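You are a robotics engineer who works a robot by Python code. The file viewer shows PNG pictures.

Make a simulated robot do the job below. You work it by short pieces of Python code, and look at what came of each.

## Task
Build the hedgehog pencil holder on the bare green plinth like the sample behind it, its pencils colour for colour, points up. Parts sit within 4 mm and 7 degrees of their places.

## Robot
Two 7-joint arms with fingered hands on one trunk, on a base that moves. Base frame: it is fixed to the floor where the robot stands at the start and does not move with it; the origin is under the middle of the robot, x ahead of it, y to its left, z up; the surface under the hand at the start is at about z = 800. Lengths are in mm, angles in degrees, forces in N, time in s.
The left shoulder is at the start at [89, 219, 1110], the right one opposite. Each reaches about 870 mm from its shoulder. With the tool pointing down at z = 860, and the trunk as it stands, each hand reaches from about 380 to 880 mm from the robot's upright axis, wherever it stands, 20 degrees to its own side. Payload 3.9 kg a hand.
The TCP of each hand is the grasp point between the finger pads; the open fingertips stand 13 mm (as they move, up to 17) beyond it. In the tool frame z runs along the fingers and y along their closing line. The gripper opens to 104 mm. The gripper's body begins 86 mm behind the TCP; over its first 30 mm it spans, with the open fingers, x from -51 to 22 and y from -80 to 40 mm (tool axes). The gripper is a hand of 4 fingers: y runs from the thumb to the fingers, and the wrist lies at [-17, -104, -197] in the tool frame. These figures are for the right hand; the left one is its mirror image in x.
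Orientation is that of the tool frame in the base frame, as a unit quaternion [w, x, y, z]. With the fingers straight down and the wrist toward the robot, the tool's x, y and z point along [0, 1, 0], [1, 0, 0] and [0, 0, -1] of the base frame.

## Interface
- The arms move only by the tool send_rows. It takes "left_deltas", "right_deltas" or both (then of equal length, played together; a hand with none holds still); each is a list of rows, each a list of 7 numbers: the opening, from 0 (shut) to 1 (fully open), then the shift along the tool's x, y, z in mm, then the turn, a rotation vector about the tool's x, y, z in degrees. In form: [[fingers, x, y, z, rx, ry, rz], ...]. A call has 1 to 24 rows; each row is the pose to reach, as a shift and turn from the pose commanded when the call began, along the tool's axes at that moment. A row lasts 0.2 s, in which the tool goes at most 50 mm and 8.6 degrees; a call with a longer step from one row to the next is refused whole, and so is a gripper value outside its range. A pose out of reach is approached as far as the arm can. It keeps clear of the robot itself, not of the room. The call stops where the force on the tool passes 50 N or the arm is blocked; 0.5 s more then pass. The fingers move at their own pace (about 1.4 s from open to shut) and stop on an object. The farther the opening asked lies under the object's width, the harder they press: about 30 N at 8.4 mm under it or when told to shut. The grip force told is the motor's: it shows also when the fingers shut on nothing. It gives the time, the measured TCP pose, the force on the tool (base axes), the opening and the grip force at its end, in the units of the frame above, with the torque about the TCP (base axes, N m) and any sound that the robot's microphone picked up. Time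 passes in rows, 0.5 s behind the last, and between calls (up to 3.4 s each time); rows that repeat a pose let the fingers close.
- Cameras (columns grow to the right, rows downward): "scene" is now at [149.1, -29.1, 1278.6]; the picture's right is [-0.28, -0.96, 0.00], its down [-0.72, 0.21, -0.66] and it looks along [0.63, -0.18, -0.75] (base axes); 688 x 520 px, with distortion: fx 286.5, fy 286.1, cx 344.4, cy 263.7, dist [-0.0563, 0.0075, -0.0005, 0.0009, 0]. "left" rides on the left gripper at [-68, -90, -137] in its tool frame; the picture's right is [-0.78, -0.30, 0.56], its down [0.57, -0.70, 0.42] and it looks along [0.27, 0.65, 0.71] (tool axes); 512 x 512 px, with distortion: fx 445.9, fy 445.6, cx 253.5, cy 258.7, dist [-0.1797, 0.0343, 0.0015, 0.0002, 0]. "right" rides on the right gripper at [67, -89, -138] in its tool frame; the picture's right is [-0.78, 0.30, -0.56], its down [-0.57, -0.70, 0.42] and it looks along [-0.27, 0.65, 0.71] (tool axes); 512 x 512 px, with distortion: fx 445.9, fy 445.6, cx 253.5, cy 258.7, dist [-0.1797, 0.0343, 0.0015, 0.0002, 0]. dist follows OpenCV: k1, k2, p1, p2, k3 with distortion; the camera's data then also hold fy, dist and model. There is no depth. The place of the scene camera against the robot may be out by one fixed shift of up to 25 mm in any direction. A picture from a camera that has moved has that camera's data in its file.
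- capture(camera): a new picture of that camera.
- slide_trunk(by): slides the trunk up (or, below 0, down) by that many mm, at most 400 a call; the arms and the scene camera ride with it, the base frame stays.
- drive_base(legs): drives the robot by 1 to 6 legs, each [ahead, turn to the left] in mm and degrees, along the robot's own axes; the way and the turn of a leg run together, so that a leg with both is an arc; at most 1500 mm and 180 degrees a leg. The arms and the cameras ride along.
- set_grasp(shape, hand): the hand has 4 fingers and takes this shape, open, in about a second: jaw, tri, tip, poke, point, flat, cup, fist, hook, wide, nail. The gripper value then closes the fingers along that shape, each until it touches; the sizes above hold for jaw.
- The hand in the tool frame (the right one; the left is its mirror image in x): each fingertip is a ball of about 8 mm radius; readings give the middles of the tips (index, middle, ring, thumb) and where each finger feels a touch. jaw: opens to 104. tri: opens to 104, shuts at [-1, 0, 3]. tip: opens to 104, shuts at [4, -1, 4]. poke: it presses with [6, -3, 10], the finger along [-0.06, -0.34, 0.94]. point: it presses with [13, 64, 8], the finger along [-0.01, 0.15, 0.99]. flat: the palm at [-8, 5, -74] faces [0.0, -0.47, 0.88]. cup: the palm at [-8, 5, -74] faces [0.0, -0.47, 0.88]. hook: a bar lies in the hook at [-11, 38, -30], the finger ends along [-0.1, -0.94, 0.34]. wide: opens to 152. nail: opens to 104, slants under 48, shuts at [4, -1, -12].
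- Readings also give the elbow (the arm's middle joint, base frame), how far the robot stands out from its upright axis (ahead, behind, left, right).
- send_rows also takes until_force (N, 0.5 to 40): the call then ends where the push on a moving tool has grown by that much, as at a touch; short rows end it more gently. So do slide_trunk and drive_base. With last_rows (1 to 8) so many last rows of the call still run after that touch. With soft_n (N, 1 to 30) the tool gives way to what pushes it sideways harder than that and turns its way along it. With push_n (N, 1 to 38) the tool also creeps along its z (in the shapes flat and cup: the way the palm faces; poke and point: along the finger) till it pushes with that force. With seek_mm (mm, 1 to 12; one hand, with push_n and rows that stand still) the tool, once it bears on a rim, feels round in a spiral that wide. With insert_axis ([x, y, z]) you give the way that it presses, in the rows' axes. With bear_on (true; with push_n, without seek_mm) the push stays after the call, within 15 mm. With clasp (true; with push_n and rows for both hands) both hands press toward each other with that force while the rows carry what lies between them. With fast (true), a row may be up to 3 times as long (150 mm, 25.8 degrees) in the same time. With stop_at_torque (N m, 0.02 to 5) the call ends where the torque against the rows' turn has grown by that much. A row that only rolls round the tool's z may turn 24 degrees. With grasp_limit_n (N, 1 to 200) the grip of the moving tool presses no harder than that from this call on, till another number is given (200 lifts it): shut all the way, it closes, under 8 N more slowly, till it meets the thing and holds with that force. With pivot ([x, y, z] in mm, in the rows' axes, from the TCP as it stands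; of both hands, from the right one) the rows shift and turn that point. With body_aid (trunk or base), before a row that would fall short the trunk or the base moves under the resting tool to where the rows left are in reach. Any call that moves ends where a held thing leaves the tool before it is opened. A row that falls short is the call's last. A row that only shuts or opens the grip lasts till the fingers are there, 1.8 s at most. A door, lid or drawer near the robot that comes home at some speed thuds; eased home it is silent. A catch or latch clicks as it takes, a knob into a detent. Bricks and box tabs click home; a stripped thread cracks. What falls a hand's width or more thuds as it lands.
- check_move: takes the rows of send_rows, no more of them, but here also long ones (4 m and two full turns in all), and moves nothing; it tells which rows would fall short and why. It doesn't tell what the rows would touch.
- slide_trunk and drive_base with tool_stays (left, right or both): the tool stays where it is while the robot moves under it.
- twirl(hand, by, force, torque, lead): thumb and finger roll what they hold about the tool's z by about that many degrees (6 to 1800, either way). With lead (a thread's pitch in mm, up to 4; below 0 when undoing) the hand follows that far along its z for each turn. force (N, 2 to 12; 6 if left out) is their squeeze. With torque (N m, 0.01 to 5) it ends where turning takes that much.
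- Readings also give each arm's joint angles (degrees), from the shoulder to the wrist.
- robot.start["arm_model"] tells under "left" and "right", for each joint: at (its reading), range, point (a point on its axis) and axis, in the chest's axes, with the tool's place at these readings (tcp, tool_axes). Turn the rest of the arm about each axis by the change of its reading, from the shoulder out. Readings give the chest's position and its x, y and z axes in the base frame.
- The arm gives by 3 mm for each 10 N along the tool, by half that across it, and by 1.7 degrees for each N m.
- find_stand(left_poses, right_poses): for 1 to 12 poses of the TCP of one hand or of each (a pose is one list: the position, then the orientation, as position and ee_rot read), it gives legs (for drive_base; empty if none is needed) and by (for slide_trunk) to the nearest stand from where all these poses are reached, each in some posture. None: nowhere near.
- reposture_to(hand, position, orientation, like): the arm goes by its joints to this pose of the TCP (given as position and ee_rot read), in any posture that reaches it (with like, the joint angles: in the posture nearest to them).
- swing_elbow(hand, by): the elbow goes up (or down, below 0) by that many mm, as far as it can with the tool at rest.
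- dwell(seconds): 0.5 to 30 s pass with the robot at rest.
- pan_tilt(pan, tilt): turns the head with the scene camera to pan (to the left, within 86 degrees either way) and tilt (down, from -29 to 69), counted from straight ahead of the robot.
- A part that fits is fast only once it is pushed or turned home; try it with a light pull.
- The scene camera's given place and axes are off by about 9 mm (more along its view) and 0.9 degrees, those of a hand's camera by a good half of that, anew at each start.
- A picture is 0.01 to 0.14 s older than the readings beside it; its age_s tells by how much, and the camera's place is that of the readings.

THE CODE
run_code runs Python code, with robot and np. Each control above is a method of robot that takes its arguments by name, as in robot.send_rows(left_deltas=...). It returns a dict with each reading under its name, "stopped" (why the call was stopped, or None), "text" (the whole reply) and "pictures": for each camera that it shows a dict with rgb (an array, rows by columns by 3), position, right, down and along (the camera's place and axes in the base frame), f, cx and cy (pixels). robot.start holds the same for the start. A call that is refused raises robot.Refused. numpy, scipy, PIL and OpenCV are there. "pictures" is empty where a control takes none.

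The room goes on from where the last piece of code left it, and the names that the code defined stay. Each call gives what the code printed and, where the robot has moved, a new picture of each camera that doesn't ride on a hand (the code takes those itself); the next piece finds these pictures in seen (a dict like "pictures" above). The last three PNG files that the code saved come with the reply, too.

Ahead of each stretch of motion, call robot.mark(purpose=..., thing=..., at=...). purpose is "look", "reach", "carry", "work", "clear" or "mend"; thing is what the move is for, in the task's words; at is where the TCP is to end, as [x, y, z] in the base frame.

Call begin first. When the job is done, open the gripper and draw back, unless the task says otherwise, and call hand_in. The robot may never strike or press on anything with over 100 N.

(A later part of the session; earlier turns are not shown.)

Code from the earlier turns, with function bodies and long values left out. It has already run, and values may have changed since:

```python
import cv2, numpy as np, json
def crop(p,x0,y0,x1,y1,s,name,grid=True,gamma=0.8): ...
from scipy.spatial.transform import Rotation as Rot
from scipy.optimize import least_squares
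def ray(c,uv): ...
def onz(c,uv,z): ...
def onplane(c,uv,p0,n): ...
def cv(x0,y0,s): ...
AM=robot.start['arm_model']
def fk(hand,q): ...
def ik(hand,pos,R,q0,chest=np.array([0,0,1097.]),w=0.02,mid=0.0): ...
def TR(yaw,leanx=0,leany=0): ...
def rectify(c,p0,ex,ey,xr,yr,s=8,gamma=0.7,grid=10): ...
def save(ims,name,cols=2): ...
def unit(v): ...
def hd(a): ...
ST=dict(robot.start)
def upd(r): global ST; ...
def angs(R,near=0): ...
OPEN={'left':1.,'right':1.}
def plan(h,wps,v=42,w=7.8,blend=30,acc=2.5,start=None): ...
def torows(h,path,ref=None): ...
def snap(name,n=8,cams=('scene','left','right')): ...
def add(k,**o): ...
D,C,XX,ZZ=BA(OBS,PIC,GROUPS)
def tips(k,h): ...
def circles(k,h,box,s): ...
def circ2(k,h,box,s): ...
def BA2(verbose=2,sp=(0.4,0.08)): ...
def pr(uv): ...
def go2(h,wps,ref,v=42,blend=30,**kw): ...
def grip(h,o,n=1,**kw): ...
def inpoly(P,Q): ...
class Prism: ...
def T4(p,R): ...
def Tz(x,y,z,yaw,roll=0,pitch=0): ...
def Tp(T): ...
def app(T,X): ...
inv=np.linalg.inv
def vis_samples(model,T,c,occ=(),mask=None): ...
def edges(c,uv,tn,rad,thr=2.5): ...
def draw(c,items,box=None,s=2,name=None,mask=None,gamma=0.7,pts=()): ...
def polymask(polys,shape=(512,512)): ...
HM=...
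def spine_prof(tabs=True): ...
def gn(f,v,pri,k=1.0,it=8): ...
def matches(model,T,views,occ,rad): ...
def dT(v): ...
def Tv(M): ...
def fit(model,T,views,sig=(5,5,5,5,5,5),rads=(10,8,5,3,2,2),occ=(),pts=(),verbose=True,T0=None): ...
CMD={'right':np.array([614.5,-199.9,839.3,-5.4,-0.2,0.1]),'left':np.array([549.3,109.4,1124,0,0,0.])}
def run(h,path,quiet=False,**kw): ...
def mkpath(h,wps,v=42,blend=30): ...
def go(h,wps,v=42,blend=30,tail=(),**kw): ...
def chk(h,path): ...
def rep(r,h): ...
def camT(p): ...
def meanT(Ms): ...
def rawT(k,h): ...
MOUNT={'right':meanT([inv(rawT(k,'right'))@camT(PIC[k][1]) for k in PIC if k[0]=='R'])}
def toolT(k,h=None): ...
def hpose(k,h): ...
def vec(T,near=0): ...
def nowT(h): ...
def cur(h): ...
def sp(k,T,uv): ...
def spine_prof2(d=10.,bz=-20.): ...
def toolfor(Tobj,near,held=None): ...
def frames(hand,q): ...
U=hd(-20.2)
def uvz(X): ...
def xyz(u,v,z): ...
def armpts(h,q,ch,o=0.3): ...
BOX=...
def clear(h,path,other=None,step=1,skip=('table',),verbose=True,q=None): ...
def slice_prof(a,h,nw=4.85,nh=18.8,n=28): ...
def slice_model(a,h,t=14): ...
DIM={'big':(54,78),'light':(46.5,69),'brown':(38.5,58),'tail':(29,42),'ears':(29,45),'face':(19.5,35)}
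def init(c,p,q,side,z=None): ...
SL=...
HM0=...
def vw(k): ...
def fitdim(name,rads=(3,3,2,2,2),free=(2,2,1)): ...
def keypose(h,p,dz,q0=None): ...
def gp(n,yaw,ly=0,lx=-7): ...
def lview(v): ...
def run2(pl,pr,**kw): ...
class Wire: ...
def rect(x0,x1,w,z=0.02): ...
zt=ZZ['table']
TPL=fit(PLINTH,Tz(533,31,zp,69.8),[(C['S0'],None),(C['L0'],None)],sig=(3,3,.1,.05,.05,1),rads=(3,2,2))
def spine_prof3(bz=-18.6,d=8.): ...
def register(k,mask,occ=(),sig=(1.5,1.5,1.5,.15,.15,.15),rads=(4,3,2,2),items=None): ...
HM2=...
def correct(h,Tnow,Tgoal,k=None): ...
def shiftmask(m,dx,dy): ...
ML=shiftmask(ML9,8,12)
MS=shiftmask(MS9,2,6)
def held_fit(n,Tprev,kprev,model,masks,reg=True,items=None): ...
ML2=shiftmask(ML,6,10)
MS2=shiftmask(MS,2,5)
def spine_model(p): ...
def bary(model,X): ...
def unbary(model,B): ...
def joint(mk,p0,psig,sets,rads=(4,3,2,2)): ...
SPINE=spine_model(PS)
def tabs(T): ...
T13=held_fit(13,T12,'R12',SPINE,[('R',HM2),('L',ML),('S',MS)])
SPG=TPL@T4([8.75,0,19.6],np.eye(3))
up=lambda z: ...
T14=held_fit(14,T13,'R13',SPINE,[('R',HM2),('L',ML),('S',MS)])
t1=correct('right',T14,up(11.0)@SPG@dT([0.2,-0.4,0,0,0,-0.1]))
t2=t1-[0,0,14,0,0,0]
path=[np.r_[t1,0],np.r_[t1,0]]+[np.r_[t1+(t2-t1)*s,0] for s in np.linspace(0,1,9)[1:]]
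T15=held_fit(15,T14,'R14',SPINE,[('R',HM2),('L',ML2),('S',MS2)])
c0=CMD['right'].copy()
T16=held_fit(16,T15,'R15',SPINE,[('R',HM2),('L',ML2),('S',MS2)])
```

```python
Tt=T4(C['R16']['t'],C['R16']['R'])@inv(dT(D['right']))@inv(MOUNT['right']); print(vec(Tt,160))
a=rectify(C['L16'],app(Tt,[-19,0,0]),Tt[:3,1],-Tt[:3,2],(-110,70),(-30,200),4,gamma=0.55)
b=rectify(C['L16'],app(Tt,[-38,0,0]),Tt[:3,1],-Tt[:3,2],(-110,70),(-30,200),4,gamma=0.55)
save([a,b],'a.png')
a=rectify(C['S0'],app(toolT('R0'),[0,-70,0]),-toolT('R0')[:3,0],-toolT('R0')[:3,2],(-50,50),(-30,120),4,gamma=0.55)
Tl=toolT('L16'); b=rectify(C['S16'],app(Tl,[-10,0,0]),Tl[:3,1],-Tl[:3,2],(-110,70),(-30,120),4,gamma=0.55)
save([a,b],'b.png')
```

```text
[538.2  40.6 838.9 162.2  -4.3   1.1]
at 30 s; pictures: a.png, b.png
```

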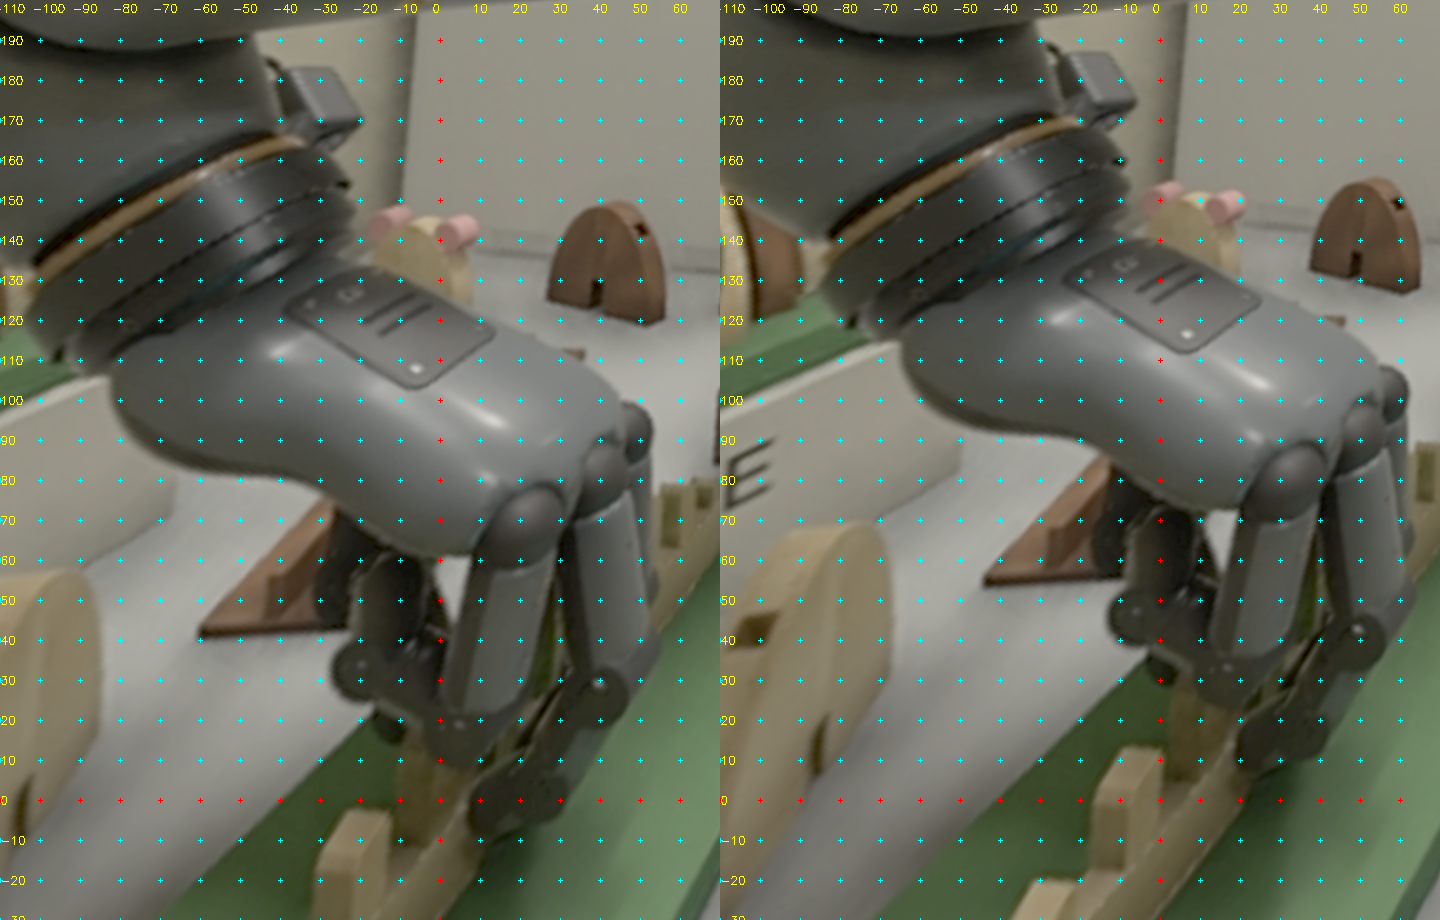

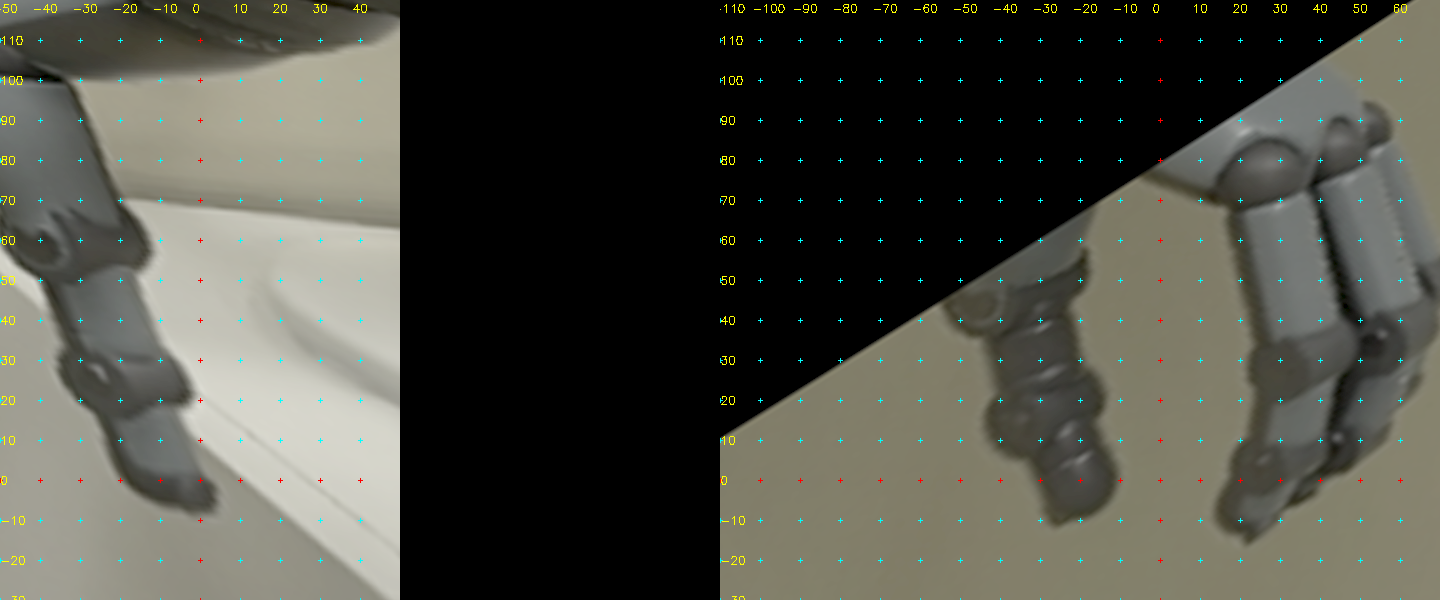

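```python
robot.mark(purpose='clear',thing='spine of the hedgehog',at=[545,25,925])
c0=CMD['right'].copy()
path=np.vstack([[np.r_[c0,0.2]],mkpath('right',[np.r_[c0[:2],885,c0[3:],0.3],[548,20,930,140,-5,0,0.5]],blend=25)])
path[1:,6]=np.maximum(path[1:,6],0.2)
r=run('right',path)
r=upd(robot.set_grasp(shape='tip',hand='right')); OPEN['right']=1.; print(ST['right_fingertips'],ST['right_opening'],ST['right_joint angles'])
snap(17)
for k in ['R17','L17','S17']: register(k,HM if k[0]=='R' else None,[(SPINE,T16)])
print('wall',[uvz(onz(C['R0'],np.array(uv),zt)) for uv in [(140,153),(165,185),(225,258),(262,302)]])
print('shelf',[uvz(onz(C['R0'],cv(0,320,6)(*uv),zt)) for uv in [(640,1030),(800,860),(1050,630)]],[uvz(onz(C['R1'],cv(270,360,6)(*uv),zt)) for uv in [(1015,830),(1110,430)]])
crop(C['L17']['rgb'],200,0,512,400,3,'a.png');crop(C['R17']['rgb'],0,0,512,512,2,'b.png');
```

```text
t 32.2 stop: None | right [549.62, 20.59, 929.33, 139.98, -4.8, -0.02] F [1.3, -0.2, -0.1] T [0.01, 0.0, 0.0] open 50.7 grip 0.0 {}
   err [1.62, 0.59, -0.67, -0.02, 0.2, -0.02]
[[12.1, 58.3, 2.9], [-10.8, -3.3, -40.4], [-29.6, -7.4, -54.6], [-0.2, -59.5, 1.5]] 96.9 [81.2, 29.4, -57.2, 66.1, 122.3, -98.1, -82.5]
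reg R17 [-0.03, -0.62, -2.3, 0.06, -0.05, 0.06] n 127 med 0.25
reg L17 [0.04, -1.04, -1.59, 0.14, 0.05, -0.0] n 341 med 0.13
reg S17 [-0.25, -0.12, -0.21, 0.02, -0.03, 0.01] n 351 med 0.08
wall [array([ 355.2, -143.7,  799.8]), array([ 354.8, -198. ,  799.8]), array([ 357.6, -320.7,  799.8]), array([ 360.1, -395.6,  799.8])]
shelf [array([  66.4, -419.2,  799.8]), array([ 102.5, -418.6,  799.8]), array([ 160.6, -422.1,  799.8])] [array([ 244.3, -423. ,  799.8]), array([ 317.2, -421.7,  799.8])]
at 35 s; pictures: scene, a.png, b.png
```

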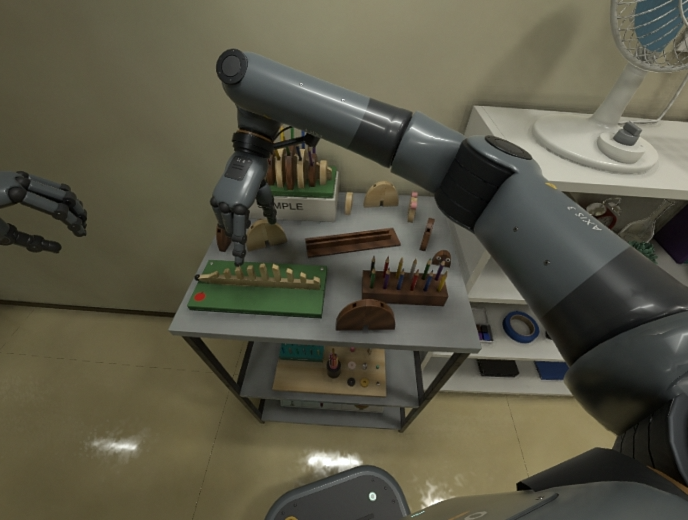

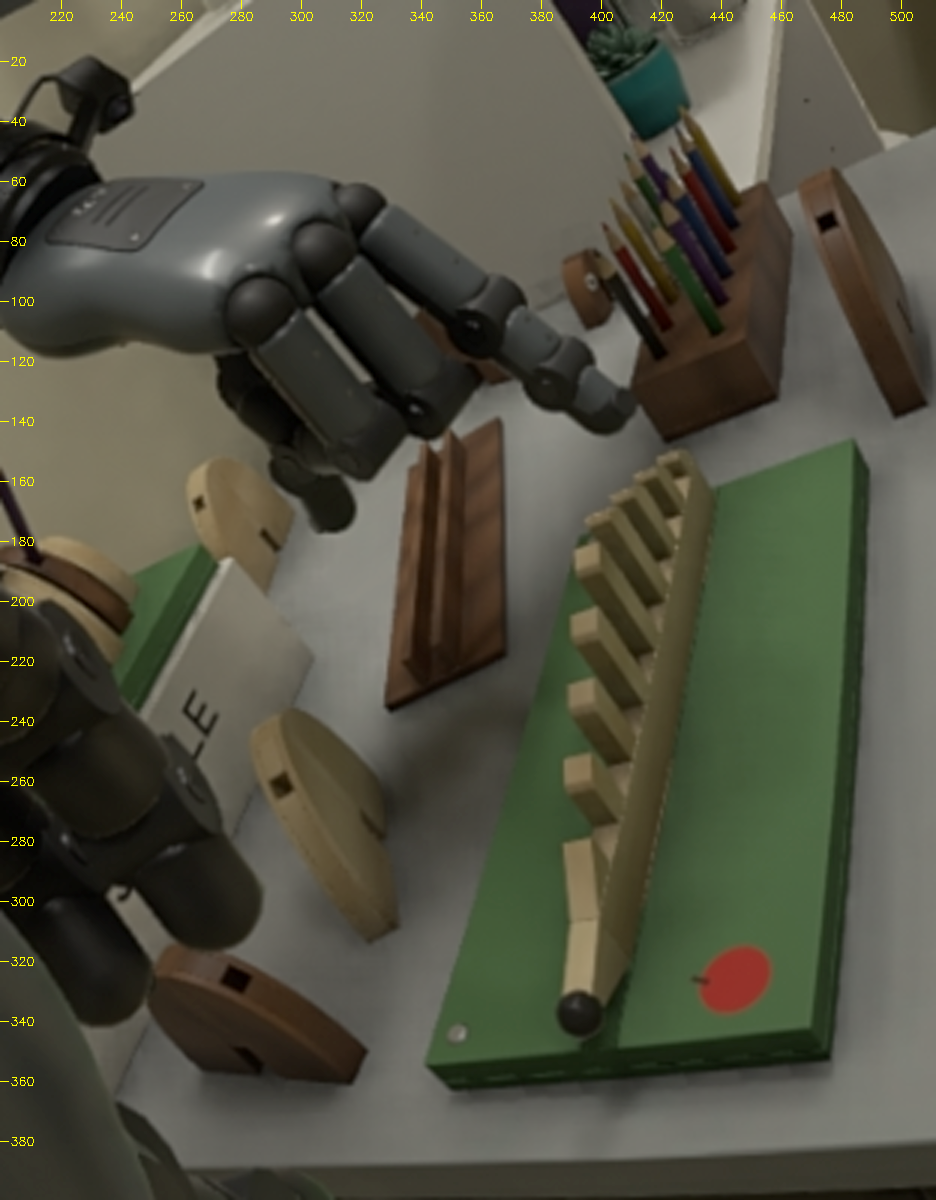

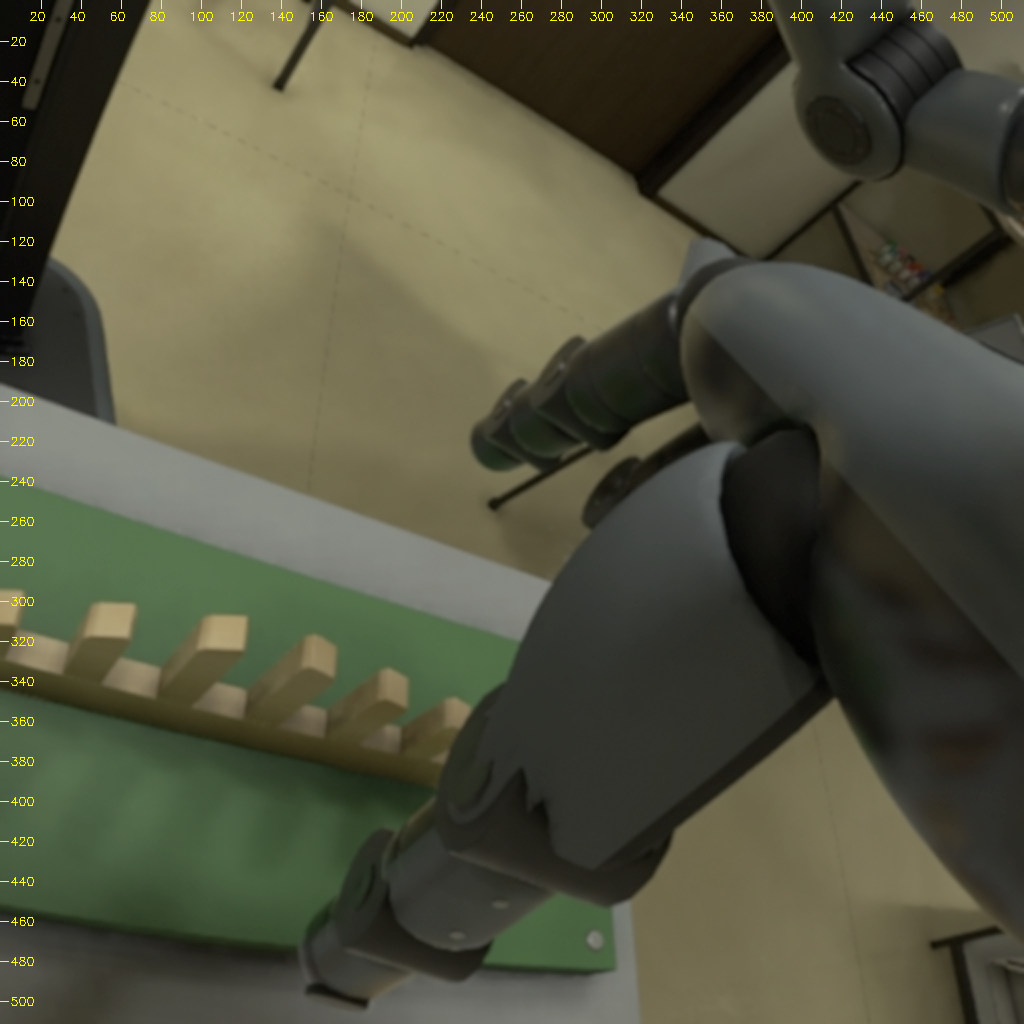

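```python
TSP=fit(SPINE,T16,[(C['R17'],HM0),(C['L17'],None),(C['S17'],polymask([[(215,150),(280,150),(280,230),(250,270),(225,270)]],(520,688)))],sig=(1,1,.5,1,.3,.3),rads=(3,2,2)); tabs(TSP)
for n in SL:
    k,T=SL[n]; T=T.copy(); T[2,3]=zt; SL[n]=(k,T); T,d=fitdim(n,rads=(5,3,2,2),free=(.6,.8,.3)); SL[n]=(k,T)
BOX['wall']=((355,-2000,0),(900,2000,3000)); BOX['shelf']=((52,-1300,0),(360,-430,1045)); BOX['sbox']=((221,-133,790),(350,138,884))
def wgrasp(n,yaw,zc,ly=0,lx=-5,dz=0,xc=5.3,skew=7):
    "TCP pose for a pinch across the slice's width, contacts zc above its foot"
    T=SL[n][1]; sy=Tp(T)[3]; sy=sy+180*round((yaw-sy)/180)
    R=Rot.from_euler('z',sy,degrees=True).as_matrix()@TR(0,0,ly)@Rot.from_euler('zx',[skew,lx],degrees=True).as_matrix()
    p=T[:3,3]+[0,0,zc+dz]-R@np.array([xc,0,3.]); return np.r_[p,angs(R,yaw)]
gt=wgrasp('tail',-25,21,ly=0); print(gt,TR(*gt[3:])@unit([9.4,78,0])*100, hd(Tp(SL['tail'][1])[3])*100)
wps=[[560,-60,945,70,-5,0,0.7],[gt[0]-35,gt[1]+8,935,gt[3]+15,gt[4],gt[5],0.68],np.r_[gt[:2],gt[2]+55,gt[3:],0.68]]
p=mkpath('right',wps,blend=[200,60]); chk('right',p); clear('right',p)
p2=plan('right',[np.r_[gt,0.68]],start=p[-1][:6]); p2[:,6]=0.68; clear('right',np.vstack([p,p2])[::2]);
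```

```text
fit [536.49, 40.62, 834.99, 70.02, -0.34, -0.13] n [515, 764, 810] med px 0.19 sd [0.08, 0.07, 0.12, 0.16, 0.1, 0.06]
  rel [10.15, -0.24, 20.01, -0.02, -0.34, -0.12] tab corners [[81.03, -0.43, -7.57], [21.31, -0.41, -7.7], [-69.15, -0.37, -7.89], [-98.24, -0.36, -7.96]]
big [392.7, -142.58, 799.83, -105.45, -0.01, 0.01] uv [ -70.6 -211.7  799.8] dim [54.4 80.1 14. ] med 0.24
lightL [660.38, 4.71, 799.8, -85.22, -0.02, 0.0] uv [129.7  19.  799.8] dim [46.8 70.9 13.9] med 0.11
lightB [729.46, -308.11, 799.8, -100.72, -0.01, -0.0] uv [ 302.6 -250.7  799.8] dim [46.9 70.9 14. ] med 0.17
brownL [700.66, 89.9, 799.83, -27.47, -0.01, 0.0] uv [138.1 112.8 799.8] dim [38.7 60.  14. ] med 0.19
face [494.07, -358.75, 799.81, -122.69, -0.0, -0.0] uv [  99.1 -379.5  799.8] dim [19.8 35.8 14. ] med 0.33
ears [668.64, -368.02, 800.1, -28.23, 0.01, -0.0] uv [ 266.2 -328.   800.1] dim [30.8 50.9 13.9] med 0.43
tail [740.54, -220.99, 799.85, -24.74, -0.02, -0.0] uv [ 282.9 -165.2  799.9] dim [28.9 44.5 14.1] med 0.25
brownR [572.72, -360.69, 799.82, -37.47, 0.02, -0.0] uv [ 173.6 -354.2  799.8] dim [38.7 59.9 13.9] med 0.3
[ 737.5 -225.4  823.8  -31.7   -5.     0.6] [ 90.4 -41.9   8.7] [ 90.8 -41.9   0. ]
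24 rows: every row is in reach
right ik err 0.0 q [ 70.3  51.  -72.3  83.6  42.6 -75.4  86.9] elbow [ 333.1 -373.3 1075.3] {'wall': (14, 'idx', 23), 'shelf': (14, 'elbow', 21), 'fan': (59, 'elbow', 19), 'sbox': (18, 'thumbtip', 23), 'shog': (-1, 'idx', 17), 'spen': (18, 'cam', 23)}
right ik err 0.0 q [ 65.7  48.2 -72.3  80.8  38.  -72.5  88.4] elbow [ 331.4 -368.  1049.1] {'wall': (14, 'idx', 12), 'shelf': (15, 'elbow', 11), 'fan': (59, 'elbow', 9), 'sbox': (10, 'thumb', 13), 'shog': (7, 'midtip', 8), 'spen': (18, 'cam', 12), 'block': (67, 'fore', 13)}
at 37 s; pictures: scene
```

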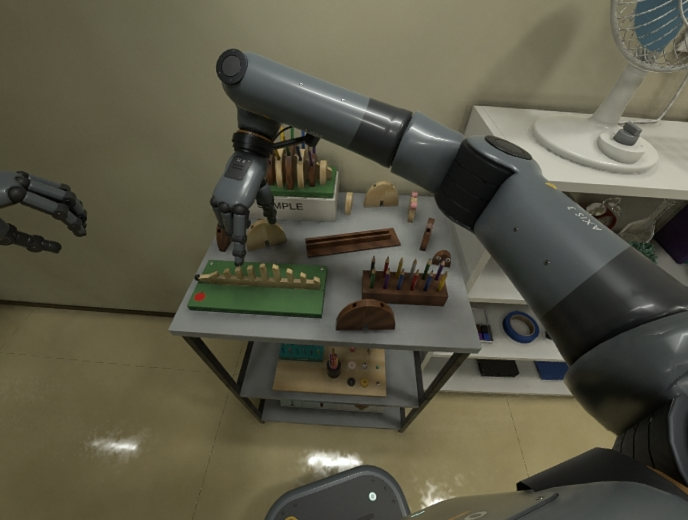

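```python
DIM['ears']=(30.8,50.2)
def seq(poses,dz,q0=None):
    ch=np.array(ST['chest position'])+[0,0,dz]; q=np.array(ST['right_joint angles']) if q0 is None else q0; last=CMD['right']+[0,0,dz,0,0,0]
    for n,p in poses:
        p=np.array(p,float)
        for t in np.linspace(0,1,12)[1:]:
            pp=(1-t)*last+t*p[:6]+[0,0,70*np.sin(np.pi*t),0,0,0]; q,e,er,pts=ik('right',pp[:3],TR(*pp[3:6]),q,ch,mid=1.5)
        last=p[:6]; P,Rr,Nm=armpts('right',q,ch,p[6]); Q=uvz(P); o={}; Nm=np.array(Nm)
        for b,(lo,hi) in BOX.items():
            if b=='table': continue
            d=np.linalg.norm(np.maximum(0,np.maximum(np.array(lo)-Q,Q-np.array(hi))),axis=1)-Rr
            for nm in set(Nm):
                if d[Nm==nm].min()<22: o[b+':'+nm]=round(d[Nm==nm].min())
        print('  ',n,'err',round(e+er,1),q.round(0),'elb',pts[3].round(0),o)
pl_=lambda v,z,ly=0:[*xyz(0,v-5,815+z),-27,-5,ly,0.6]
poses=[('tail',np.r_[gt,.68]),('put',pl_(-102,24)),('brownR',np.r_[wgrasp('brownR',-37,27,12),.85]),('put',pl_(-77,30,12)),('face',np.r_[wgrasp('face',-123,17,0,-18),.5]),('put',pl_(72,20)),('ears',np.r_[wgrasp('ears',-28,24,15),.7]),('put',pl_(47,27,15)),('brownL',np.r_[wgrasp('brownL',-28,27,8),.85]),('put',pl_(22,30,8)),
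('lightB',[729.5,-308,868,-11,-10,20,.22]),('put',[*xyz(0,-52,888),70,-10,20,.2]),('big',[392.7,-142.6,877,-15,-7,0,.25]),('pen',[*xyz(25,-350,870),-20,-5,0,.15]),('near',[*xyz(-42,22,905),-20,20,0,.1]),('pen',[*xyz(-2,-225,870),-20,-5,0,.15]),('far',[*xyz(42,-27,930),-20,-30,0,.1])]
for dz in (0,100):
    print(dz); seq(poses,dz)
```

```text
0
   tail err 0.0 [ 61.  46. -66.  79.  33. -74.  86.] elb [ 328. -363. 1026.] {'wall:idxtip': 17, 'wall:idx': 14, 'wall:midtip': 21, 'sbox:thumbtip': 17, 'sbox:thumb': 10, 'shog:cam': 14, 'spen:cam': 18}
   put err 0.0 [ 82.  52. -95. 131.  43. -95. 129.] elb [ 340. -365. 1119.] {}
   brownR err 0.0 [ 43.  92. -67. 123.  33. -62. 116.] elb [ 162. -501. 1118.] {'shelf:palm': 2, 'shelf:flange': 15, 'shelf:ring': 7}
   put err 0.0 [ 56.  49. -75. 130.  23. -99. 120.] elb [ 307. -383. 1007.] {}
   face err 1.0 [ 115.   38. -147.   95.  124.  -87.  172.] elb [ 349. -272. 1238.] {'shelf:idxtip': 9, 'shelf:idx': 9, 'shelf:midtip': 16, 'block:palm': 10, 'block:ring': 12}
   put err 0.0 [ 106.   18. -107.   97.   67.  -81.  133.] elb [ 371. -172. 1181.] {}
   ears err 0.0 [ 55.  81. -75. 102.  41. -47. 101.] elb [ 216. -480. 1100.] {'shelf:fore': -25, 'shelf:wrist': 22, 'shelf:flange': 22}
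   put err 0.0 [ 73.  30. -84. 110.  31. -94. 130.] elb [ 365. -278. 1041.] {}
   brownL err 0.0 [ 86.  11. -90.  62.  50. -78. 116.] elb [ 374. -166. 1075.] {'sbox:idxtip': 22, 'sbox:idx': 19}
   put err 0.0 [ 90.  34. -97. 114.  48. -89. 136.] elb [ 376. -270. 1131.] {}
   lightB err 0.0 [ 58.  73. -70.  92.  51. -32.  74.] elb [ 250. -460. 1085.] {'wall:idxtip': 20, 'wall:palm': 14, 'wall:ring': 15, 'wall:idx': 17, 'wall:midtip': 17, 'shelf:elbow': 9, 'shelf:fore': -35, 'fan:elbow': 19}
   put err 0.0 [ 51.  56. -46. 110. 103. -57.  -9.] elb [ 285. -417. 1024.] {}
   big err 0.0 [-14.  -9. -41. 144. -45. -97.  23.] elb [  25. -159.  816.] {'block:idxtip': 19, 'block:idx': 17, 'block:midtip': 17}
   pen err 0.0 [ -3.  -1.  -1. 143. -14. -99.  13.] elb [  85. -218.  806.] {'block:idxtip': -8, 'block:thumbtip': -10, 'block:ring': 16, 'block:thumb': 0, 'block:idx': -2, 'block:midtip': -8}
   near err 22.7 [  33.  -23.  -27.   96.  -21. -115.   51.] elb [217. -83. 883.] {}
   pen err 0.0 [   0.   -3.  -26.  136.  -32. -102.   28.] elb [  98. -195.  808.] {'block:idxtip': -9, 'block:thumbtip': -10, 'block:ring': 11, 'block:thumb': 7, 'block:idx': -5, 'block:midtip': -9}
   far err 0.0 [ 26.  -2. -45. 105. -45. -95.  57.] elb [ 215. -183.  844.] {}
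100
   tail err 0.0 [ 51.  35. -61.  67.  21. -66.  85.] elb [ 314. -331. 1061.] {'wall:idxtip': 17, 'wall:idx': 14, 'wall:midtip': 21, 'sbox:thumbtip': 17, 'sbox:thumb': 10, 'shog:cam': 14, 'spen:cam': 18}
   put err 0.0 [ 49.  42. -82. 118.  15. -99. 115.] elb [ 295. -365. 1062.] {}
   brownR err 0.0 [ 17.  71. -46. 111.  16. -63. 109.] elb [ 148. -486. 1097.] {'shelf:palm': 2, 'shelf:flange': 15, 'shelf:ring': 7}
   put err 0.0 [ 17.  24. -54. 114. -15. -91.  91.] elb [ 175. -312.  939.] {}
   face err 0.0 [  32.  -13.   24.   63.  -70. -115.  114.] elb [ 238. -152.  964.] {'shelf:idxtip': 9, 'shelf:idx': 9, 'shelf:midtip': 15, 'block:palm': 9, 'block:fore': -3, 'block:ring': 11}
   put err 0.0 [ 37.  -6. -56.  74. -15. -96.  88.] elb [ 249. -150.  973.] {}
   ears err 0.0 [ 17.  38. -18.  87.  14. -59.  65.] elb [ 185. -387.  983.] {'shelf:fore': 17, 'shelf:wrist': 19, 'shelf:flange': 22}
   put err 0.0 [ 28.   6. -57.  92. -16. -88.  96.] elb [ 223. -214.  946.] {}
   brownL err 0.0 [ 67.  -2. -75.  42.  24. -73. 109.] elb [ 334. -129. 1080.] {'sbox:idxtip': 22, 'sbox:idx': 19}
   put err 0.0 [ 61.  26. -86. 102.  21. -93. 124.] elb [ 342. -275. 1076.] {}
   lightB err 0.0 [ 43.  61. -60.  82.  39. -28.  73.] elb [ 250. -441. 1108.] {'wall:idxtip': 20, 'wall:palm': 14, 'wall:ring': 15, 'wall:idx': 17, 'wall:midtip': 17, 'shelf:elbow': 18, 'shelf:fore': -27}
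   put err 0.0 [ 45.  51. -52. 104.  98. -51. -18.] elb [ 276. -405. 1082.] {}
   big err 0.0 [-23.   9. -40. 137. -38. -81.  42.] elb [ -27. -245.  921.] {'block:idxtip': 19, 'block:idx': 17, 'block:midtip': 17}
   pen err 0.0 [-19.  12.  -9. 136. -10. -78.  29.] elb [  -3. -278.  919.] {'block:idxtip': -8, 'block:thumbtip': -10, 'block:ring': 16, 'block:thumb': 0, 'block:idx': -2, 'block:midtip': -8}
   near err 0.0 [  34.   -6.  -40.   93.    3. -114.   70.] elb [ 245. -157.  968.] {}
   pen err 0.0 [-11.   9. -30. 129. -27. -86.  43.] elb [  38. -254.  908.] {'block:idxtip': -9, 'block:thumbtip': -10, 'block:ring': 11, 'block:thumb': 7, 'block:idx': -5, 'block:midtip': -9}
   far err 0.0 [ 18.   3. -49.  99. -49. -85.  70.] elb [ 178. -209.  925.] {}
at 37 s; pictures: none, as the robot has not moved
```

```python
def swivel(p,q,dz=0,h='right',zs=range(-100,121,20),boxes=('shelf','fan','block'),parts=('upper','elbow','fore','wrist')):
    ch=np.array(ST['chest position'])+[0,0,dz]; q,e,er,pts=ik(h,np.array(p[:3]),TR(*p[3:6]),q,ch,mid=1.5); rg=np.array(AM[h]['range']); out=[]; R=TR(*p[3:6]); z0=pts[3][2]
    for sg in (-1,1):
        qq=q.copy()
        for d in [z for z in sorted(zs,key=abs) if z*sg>0 or (z==0 and sg==1)]:
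            def f(x):
                pp,Rr,P=fk(h,x); return np.r_[pp+ch-p[:3],np.degrees(Rot.from_matrix(Rr.T@R).as_rotvec())*3,0.3*(P[3][2]+ch[2]-z0-d)]
            s=least_squares(f,np.clip(qq,rg[:,0]+.01,rg[:,1]-.01),bounds=(rg[:,0],rg[:,1]),xtol=1e-4,ftol=1e-4); qq=s.x
            if np.linalg.norm(s.fun)>2: break
            P,Rr,Nm=armpts(h,qq,ch,0.5); Q=uvz(P); k=np.isin(Nm,parts)
            m=min((np.linalg.norm(np.maximum(0,np.maximum(np.array(BOX[b][0])-Q,Q-np.array(BOX[b][1]))),axis=1)-Rr)[k].min() for b in boxes)
            out.append((int(z0+d),int(m)))
    print('  ',np.round(p[:4]),sorted(out)); return q
gt=wgrasp('tail',-25,21,ly=0)
wps=[[545,-50,945,60,-5,0,0.7],[gt[0]-85,gt[1]+15,935,gt[3]+12,gt[4],gt[5],0.68],np.r_[gt[0]-5,gt[1]-4,gt[2]+62,gt[3:],0.68]]
p=mkpath('right',wps,blend=[200,60]); chk('right',p); clear('right',p)
q=np.array(ST['right_joint angles'])
for pp in list(p[::3])+[p[-1],gt]: q=swivel(pp,q)
```

```text
25 rows: every row is in reach
right ik err 0.0 q [ 71.4  53.  -73.4  85.8  43.9 -75.5  87.5] elbow [ 329.8 -379.9 1083.5] {'wall': (18, 'idx', 24), 'shelf': (15, 'elbow', 23), 'fan': (62, 'elbow', 21), 'sbox': (24, 'thumbtip', 24), 'shog': (28, 'idx', 19), 'spen': (23, 'cam', 24), 'block': (67, 'thumbtip', 15)}
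   [548.  18. 930. 137.] [(999, 67), (1019, 77), (1039, 92), (1059, 82), (1079, 79), (1099, 82), (1119, 91), (1139, 104), (1159, 120), (1179, 140), (1199, 164), (1219, 182)]
   [547.  -0. 934. 117.] [(990, 51), (1010, 62), (1030, 51), (1050, 44), (1070, 42), (1090, 46), (1110, 56), (1130, 69), (1150, 84), (1170, 97), (1190, 105), (1210, 116)]
   [547. -21. 939.  94.] [(987, 53), (1007, 44), (1027, 37), (1047, 34), (1067, 36), (1087, 43), (1107, 53), (1127, 61), (1147, 63), (1167, 66), (1187, 71), (1207, 78)]
   [552. -46. 941.  71.] [(991, 45), (1011, 39), (1031, 36), (1051, 37), (1071, 42), (1091, 49), (1111, 58), (1131, 68), (1151, 70), (1171, 73), (1191, 76), (1211, 81)]
   [567. -79. 942.  48.] [(989, 51), (1009, 47), (1029, 45), (1049, 46), (1069, 50), (1089, 56), (1109, 64), (1129, 73), (1149, 75), (1169, 77), (1189, 80), (1209, 85)]
   [ 592. -120.  941.   25.] [(984, 54), (1004, 51), (1024, 49), (1044, 49), (1064, 51), (1084, 55), (1104, 62), (1124, 70), (1144, 74), (1164, 76), (1184, 79), (1204, 82)]
   [ 622. -165.  938.    3.] [(982, 48), (1002, 44), (1022, 41), (1042, 40), (1062, 42), (1082, 46), (1102, 52), (1122, 60), (1142, 69), (1162, 71), (1182, 74), (1202, 77)]
   [ 665. -210.  926.  -20.] [(982, 37), (1002, 30), (1022, 24), (1042, 21), (1062, 21), (1082, 24), (1102, 31), (1122, 40), (1142, 51), (1162, 63), (1182, 68), (1202, 73)]
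   [ 733. -229.  886.  -32.] [(968, 34), (988, 41), (1008, 30), (1028, 22), (1048, 17), (1068, 14), (1088, 17), (1108, 25), (1128, 36), (1148, 49), (1168, 64), (1188, 79)]
   [ 733. -229.  886.  -32.] [(972, 38), (992, 38), (1012, 28), (1032, 21), (1052, 16), (1072, 14), (1092, 19), (1112, 27), (1132, 39), (1152, 52), (1172, 67), (1192, 83)]
   [ 738. -225.  824.  -32.] [(946, 1), (966, 17), (986, 32), (1006, 30), (1026, 24), (1046, 20), (1066, 17), (1086, 18), (1106, 24), (1126, 35), (1146, 49), (1166, 66)]
at 39 s; pictures: scene
```

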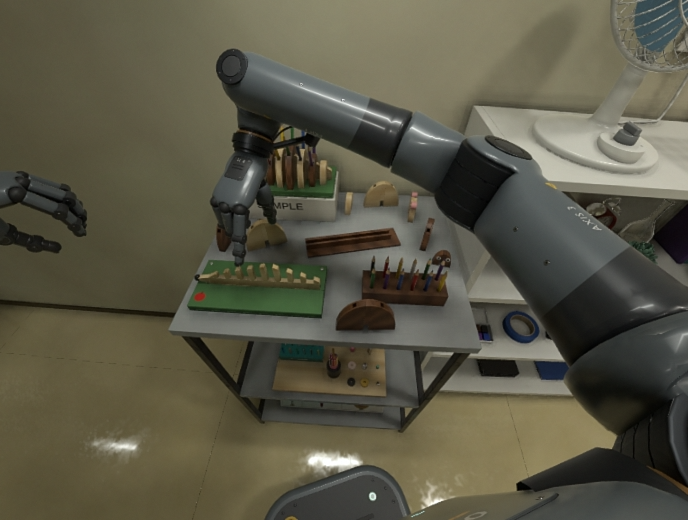

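```python
l=cv(200,0,3)
def vline(c,a,b): n=np.cross(ray(c,np.array(a,float)),ray(c,np.array(b,float))); return n,n@c['t']
n1,d1=vline(C['L17'],l(553,10),l(640,135)); n2,d2=vline(C['S17'],(521,182),(466,286))
for z in (850,950,1040):
    xy=np.linalg.solve([n1[:2],n2[:2]],[d1-n1[2]*z,d2-n2[2]*z]); print(uvz(np.r_[xy,z]))
print('top',uvz(onplane(C['S1'],cv(300,80,3)(672,294),np.r_[xy,0],U)))
p=mkpath('right',wps,blend=[200,60]); p=np.array([[np.interp(t,np.arange(len(p)+1),np.r_[np.r_[CMD['right'],1][k],p[:,k]]) for k in range(7)] for t in np.linspace(0,len(p),25)[1:]])
robot.mark(purpose='reach',thing='tail slice',at=gt[:3].tolist())
r=run('right',p); print(ST['right_fingertips'],ST['right_joint angles'],ST['right_elbow'])
snap(18)
draw(C['R18'],[(slice_model(*DIM['tail']),SL['tail'][1]),(slice_model(*DIM['light']),SL['lightB'][1])],None,2,'a.png');
```

```text
[  46.  -428.5  850. ]
[  51.2 -431.1  950. ]
[  55.9 -433.3 1040. ]
top [  55.9 -434.5 1044.5]
t 44.0 stop: None | right [734.32, -229.16, 883.83, -31.76, -4.89, 0.89] F [-0.4, -0.4, -0.1] T [0.03, -0.02, 0.02] open 70.8 grip 0.1 {}
   err [1.8, 0.23, -1.96, -0.05, 0.08, 0.28]
[[11.2, 42.2, 3.7], [-10.1, -3.3, -45.8], [-29.6, -7.4, -54.6], [0.1, -44.2, 3.6]] [71.6, 52.9, -74.4, 85.2, 44.0, -74.5, 88.0] [329.0, -377.1, 1087.3]
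at 44 s; pictures: scene, a.png
```

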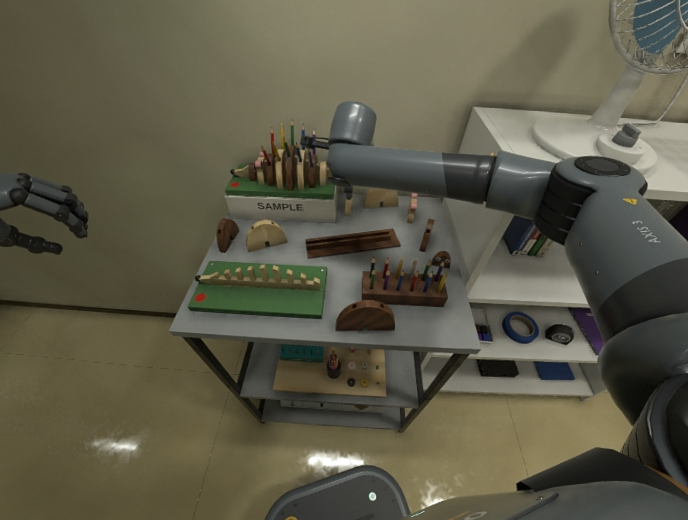

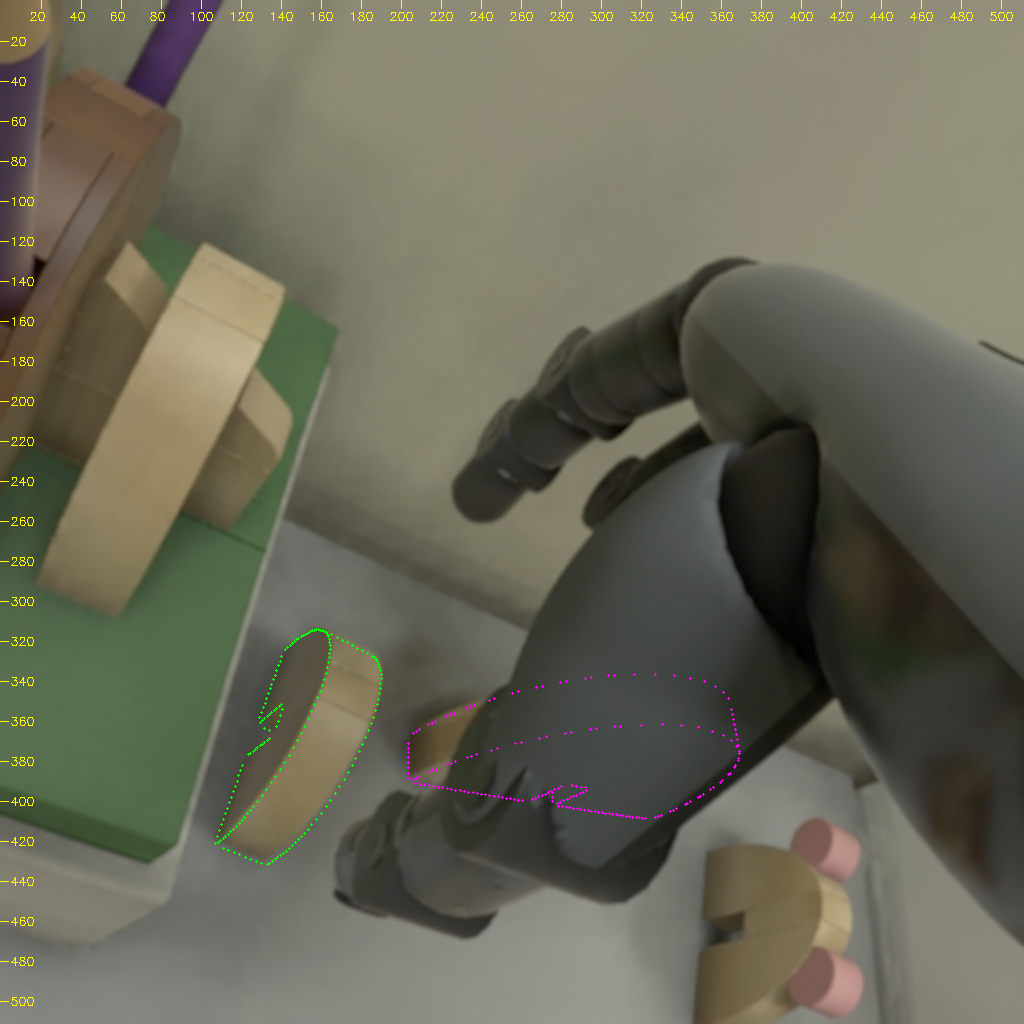

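```python
def SM(n): return slice_model(*DIM[SL[n][0]])
def refit(n,k,mask,rads=(8,5,3,2,2),occ=()):
    SL[n]=(SL[n][0],fit(SM(n),SL[n][1],[(C[k],mask)],sig=(4,4,.2,.1,.1,3),rads=rads,occ=occ))
HMO=polymask([[(512,160),(440,140),(375,122),(335,135),(318,160),(275,160),(222,225),(222,262),(262,270),(245,335),(205,385),(165,405),(145,512),(260,512),(345,450),(345,415),(420,355),(460,425),(512,480)]])
refit('tail','R18',HMO)
def bias(h='right'): e=cur(h)-CMD[h]; e[3:]*=0; return e*0.7
gt=wgrasp('tail',-25,18,lx=-1.5,xc=5,skew=8.3)-bias(); print(gt)
r=go('right',[np.r_[gt+[0,0,28,0,0,0],0.66,25],np.r_[gt,0.64,14]],blend=15)
snap(19,cams=('right',)); refit('tail','R19',HMO); print('in tool',Tp(inv(toolT('R19'))@SL['tail'][1]),ST['right_fingertips'])
draw(C['R19'],[(SM('tail'),SL['tail'][1])],(60,150,400,490),3,'a.png');
```

```text
fit [741.46, -221.19, 799.81, -25.43, 0.0, -0.0] n [178] med px 0.24 sd [0.18, 0.11, 0.19, 0.09, 0.1, 0.27]
[ 737.3 -225.5  822.2  -33.7   -1.5    0.2]
t 45.2 stop: None | right [739.12, -225.76, 820.94, -33.49, -1.81, 0.4] F [0.8, 0.0, -0.3] T [-0.02, 0.01, -0.02] open 66.9 grip 0.1 {}
   err [1.77, -0.29, -1.22, 0.23, -0.32, 0.19]
fit [741.62, -222.04, 799.81, -26.23, 0.0, 0.0] n [23] med px 0.23 sd [0.6, 0.28, 0.2, 0.1, 0.1, 0.65]
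in tool [4.34, -0.64, 21.16, 82.74, 179.83, -1.84] [[9.9, 39.8, 3.9], [-11.7, -3.2, -44.2], [-29.6, -7.4, -54.6], [-0.3, -41.4, 3.4]]
at 45 s; pictures: scene, a.png
```

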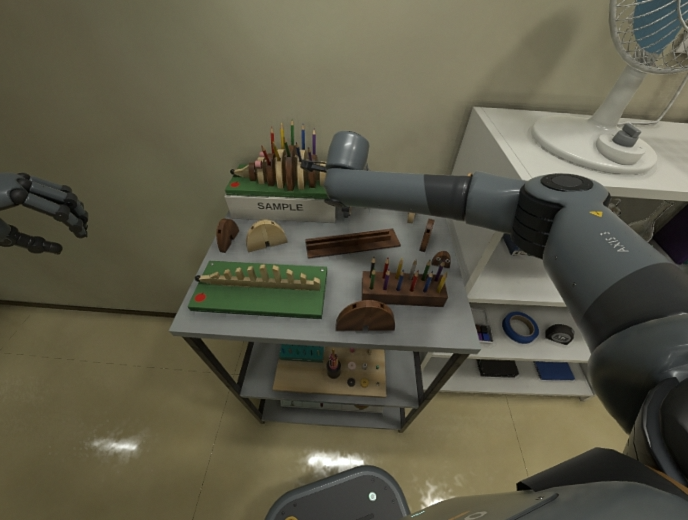

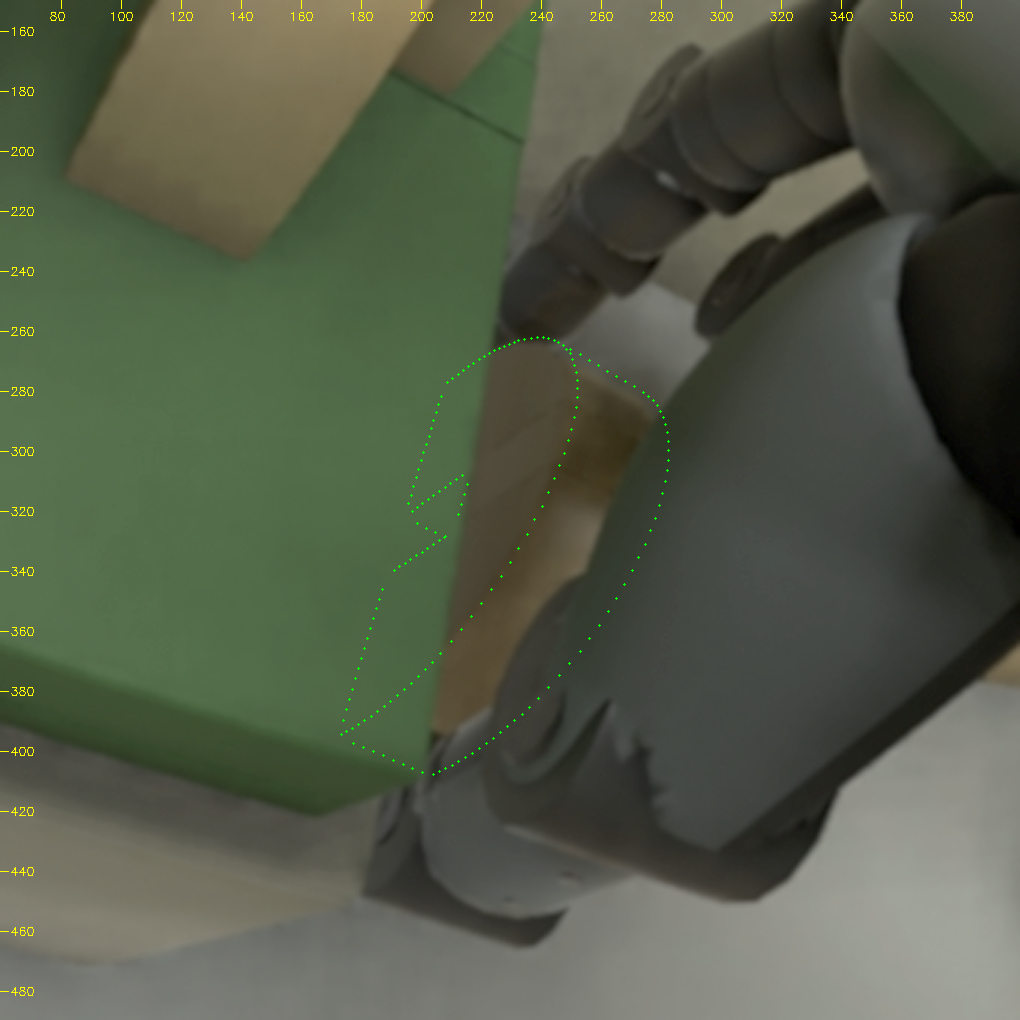

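```python
r=grip('right',0.3,grasp_limit_n=15)
if r['right_opening']>40:
    robot.mark(purpose='carry',thing='tail slice',at=xyz(0,-107,837).tolist())
    c0=CMD['right'].copy()
    r=go('right',[np.r_[c0+[0,0,15,0,0,0],0.3,12],np.r_[c0+[-25,2,45,0,0,0],0.3,25]],blend=10); print(ST['right_fingertips'])
snap(20,cams=('right',))
HMW=polymask([[(512,160),(440,140),(375,122),(335,135),(318,160),(275,160),(215,240),(215,275),(262,270),(280,255),(262,290),(248,335),(225,365),(190,385),(175,450),(260,470),(345,450),(345,415),(420,355),(460,425),(512,480)]])
Th=fit(SM('tail'),toolT('R20')@inv(toolT('R19'))@SL['tail'][1],[(C['R20'],HMW)],sig=(3,3,3,6,4,4)); print('in tool',Tp(inv(toolT('R20'))@Th))
draw(C['R20'],[(SM('tail'),Th)],(60,150,400,490),3,'a.png',HMW);
```

```text
t 46.5 stop: None | right [738.89, -225.77, 821.39, -33.5, -1.81, 0.46] F [0.2, 0.3, 1.0] T [-0.03, 0.0, 0.0] open 47.0 grip 15.1 {'right_mean force': [-0.12, -0.02, 0.21], 'right_touch': [[9.4, 24.3, 4.7], None, None, [0.1, -29.0, 4.1]]}
[[8.1, 29.1, 4.5], [-10.9, -2.6, -51.2], [-29.4, -6.6, -59.5], [-1.2, -34.7, 3.6]]
t 47.8 stop: None | right [714.47, -223.92, 866.88, -33.53, -1.85, 0.52] F [0.9, -0.6, -0.6] T [0.01, 0.01, 0.03] open 46.6 grip 14.8 {'right_touch': [[8.8, 23.9, 5.2], None, None, [0.3, -28.8, 4.5]]}
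   err [2.13, -0.45, -0.28, 0.2, -0.36, 0.3]
[[8.1, 29.1, 4.5], [-10.0, -1.8, -57.3], [-30.3, -5.1, -64.2], [-1.2, -34.7, 3.6]]
fit [714.21, -218.46, 844.55, -24.0, 0.23, 1.64] n [96] med px 0.13 sd [0.58, 0.32, 0.83, 0.31, 0.98, 0.35]
in tool [4.2, -3.95, 22.25, 80.47, -179.97, -3.55]
at 48 s; pictures: scene, a.png
```

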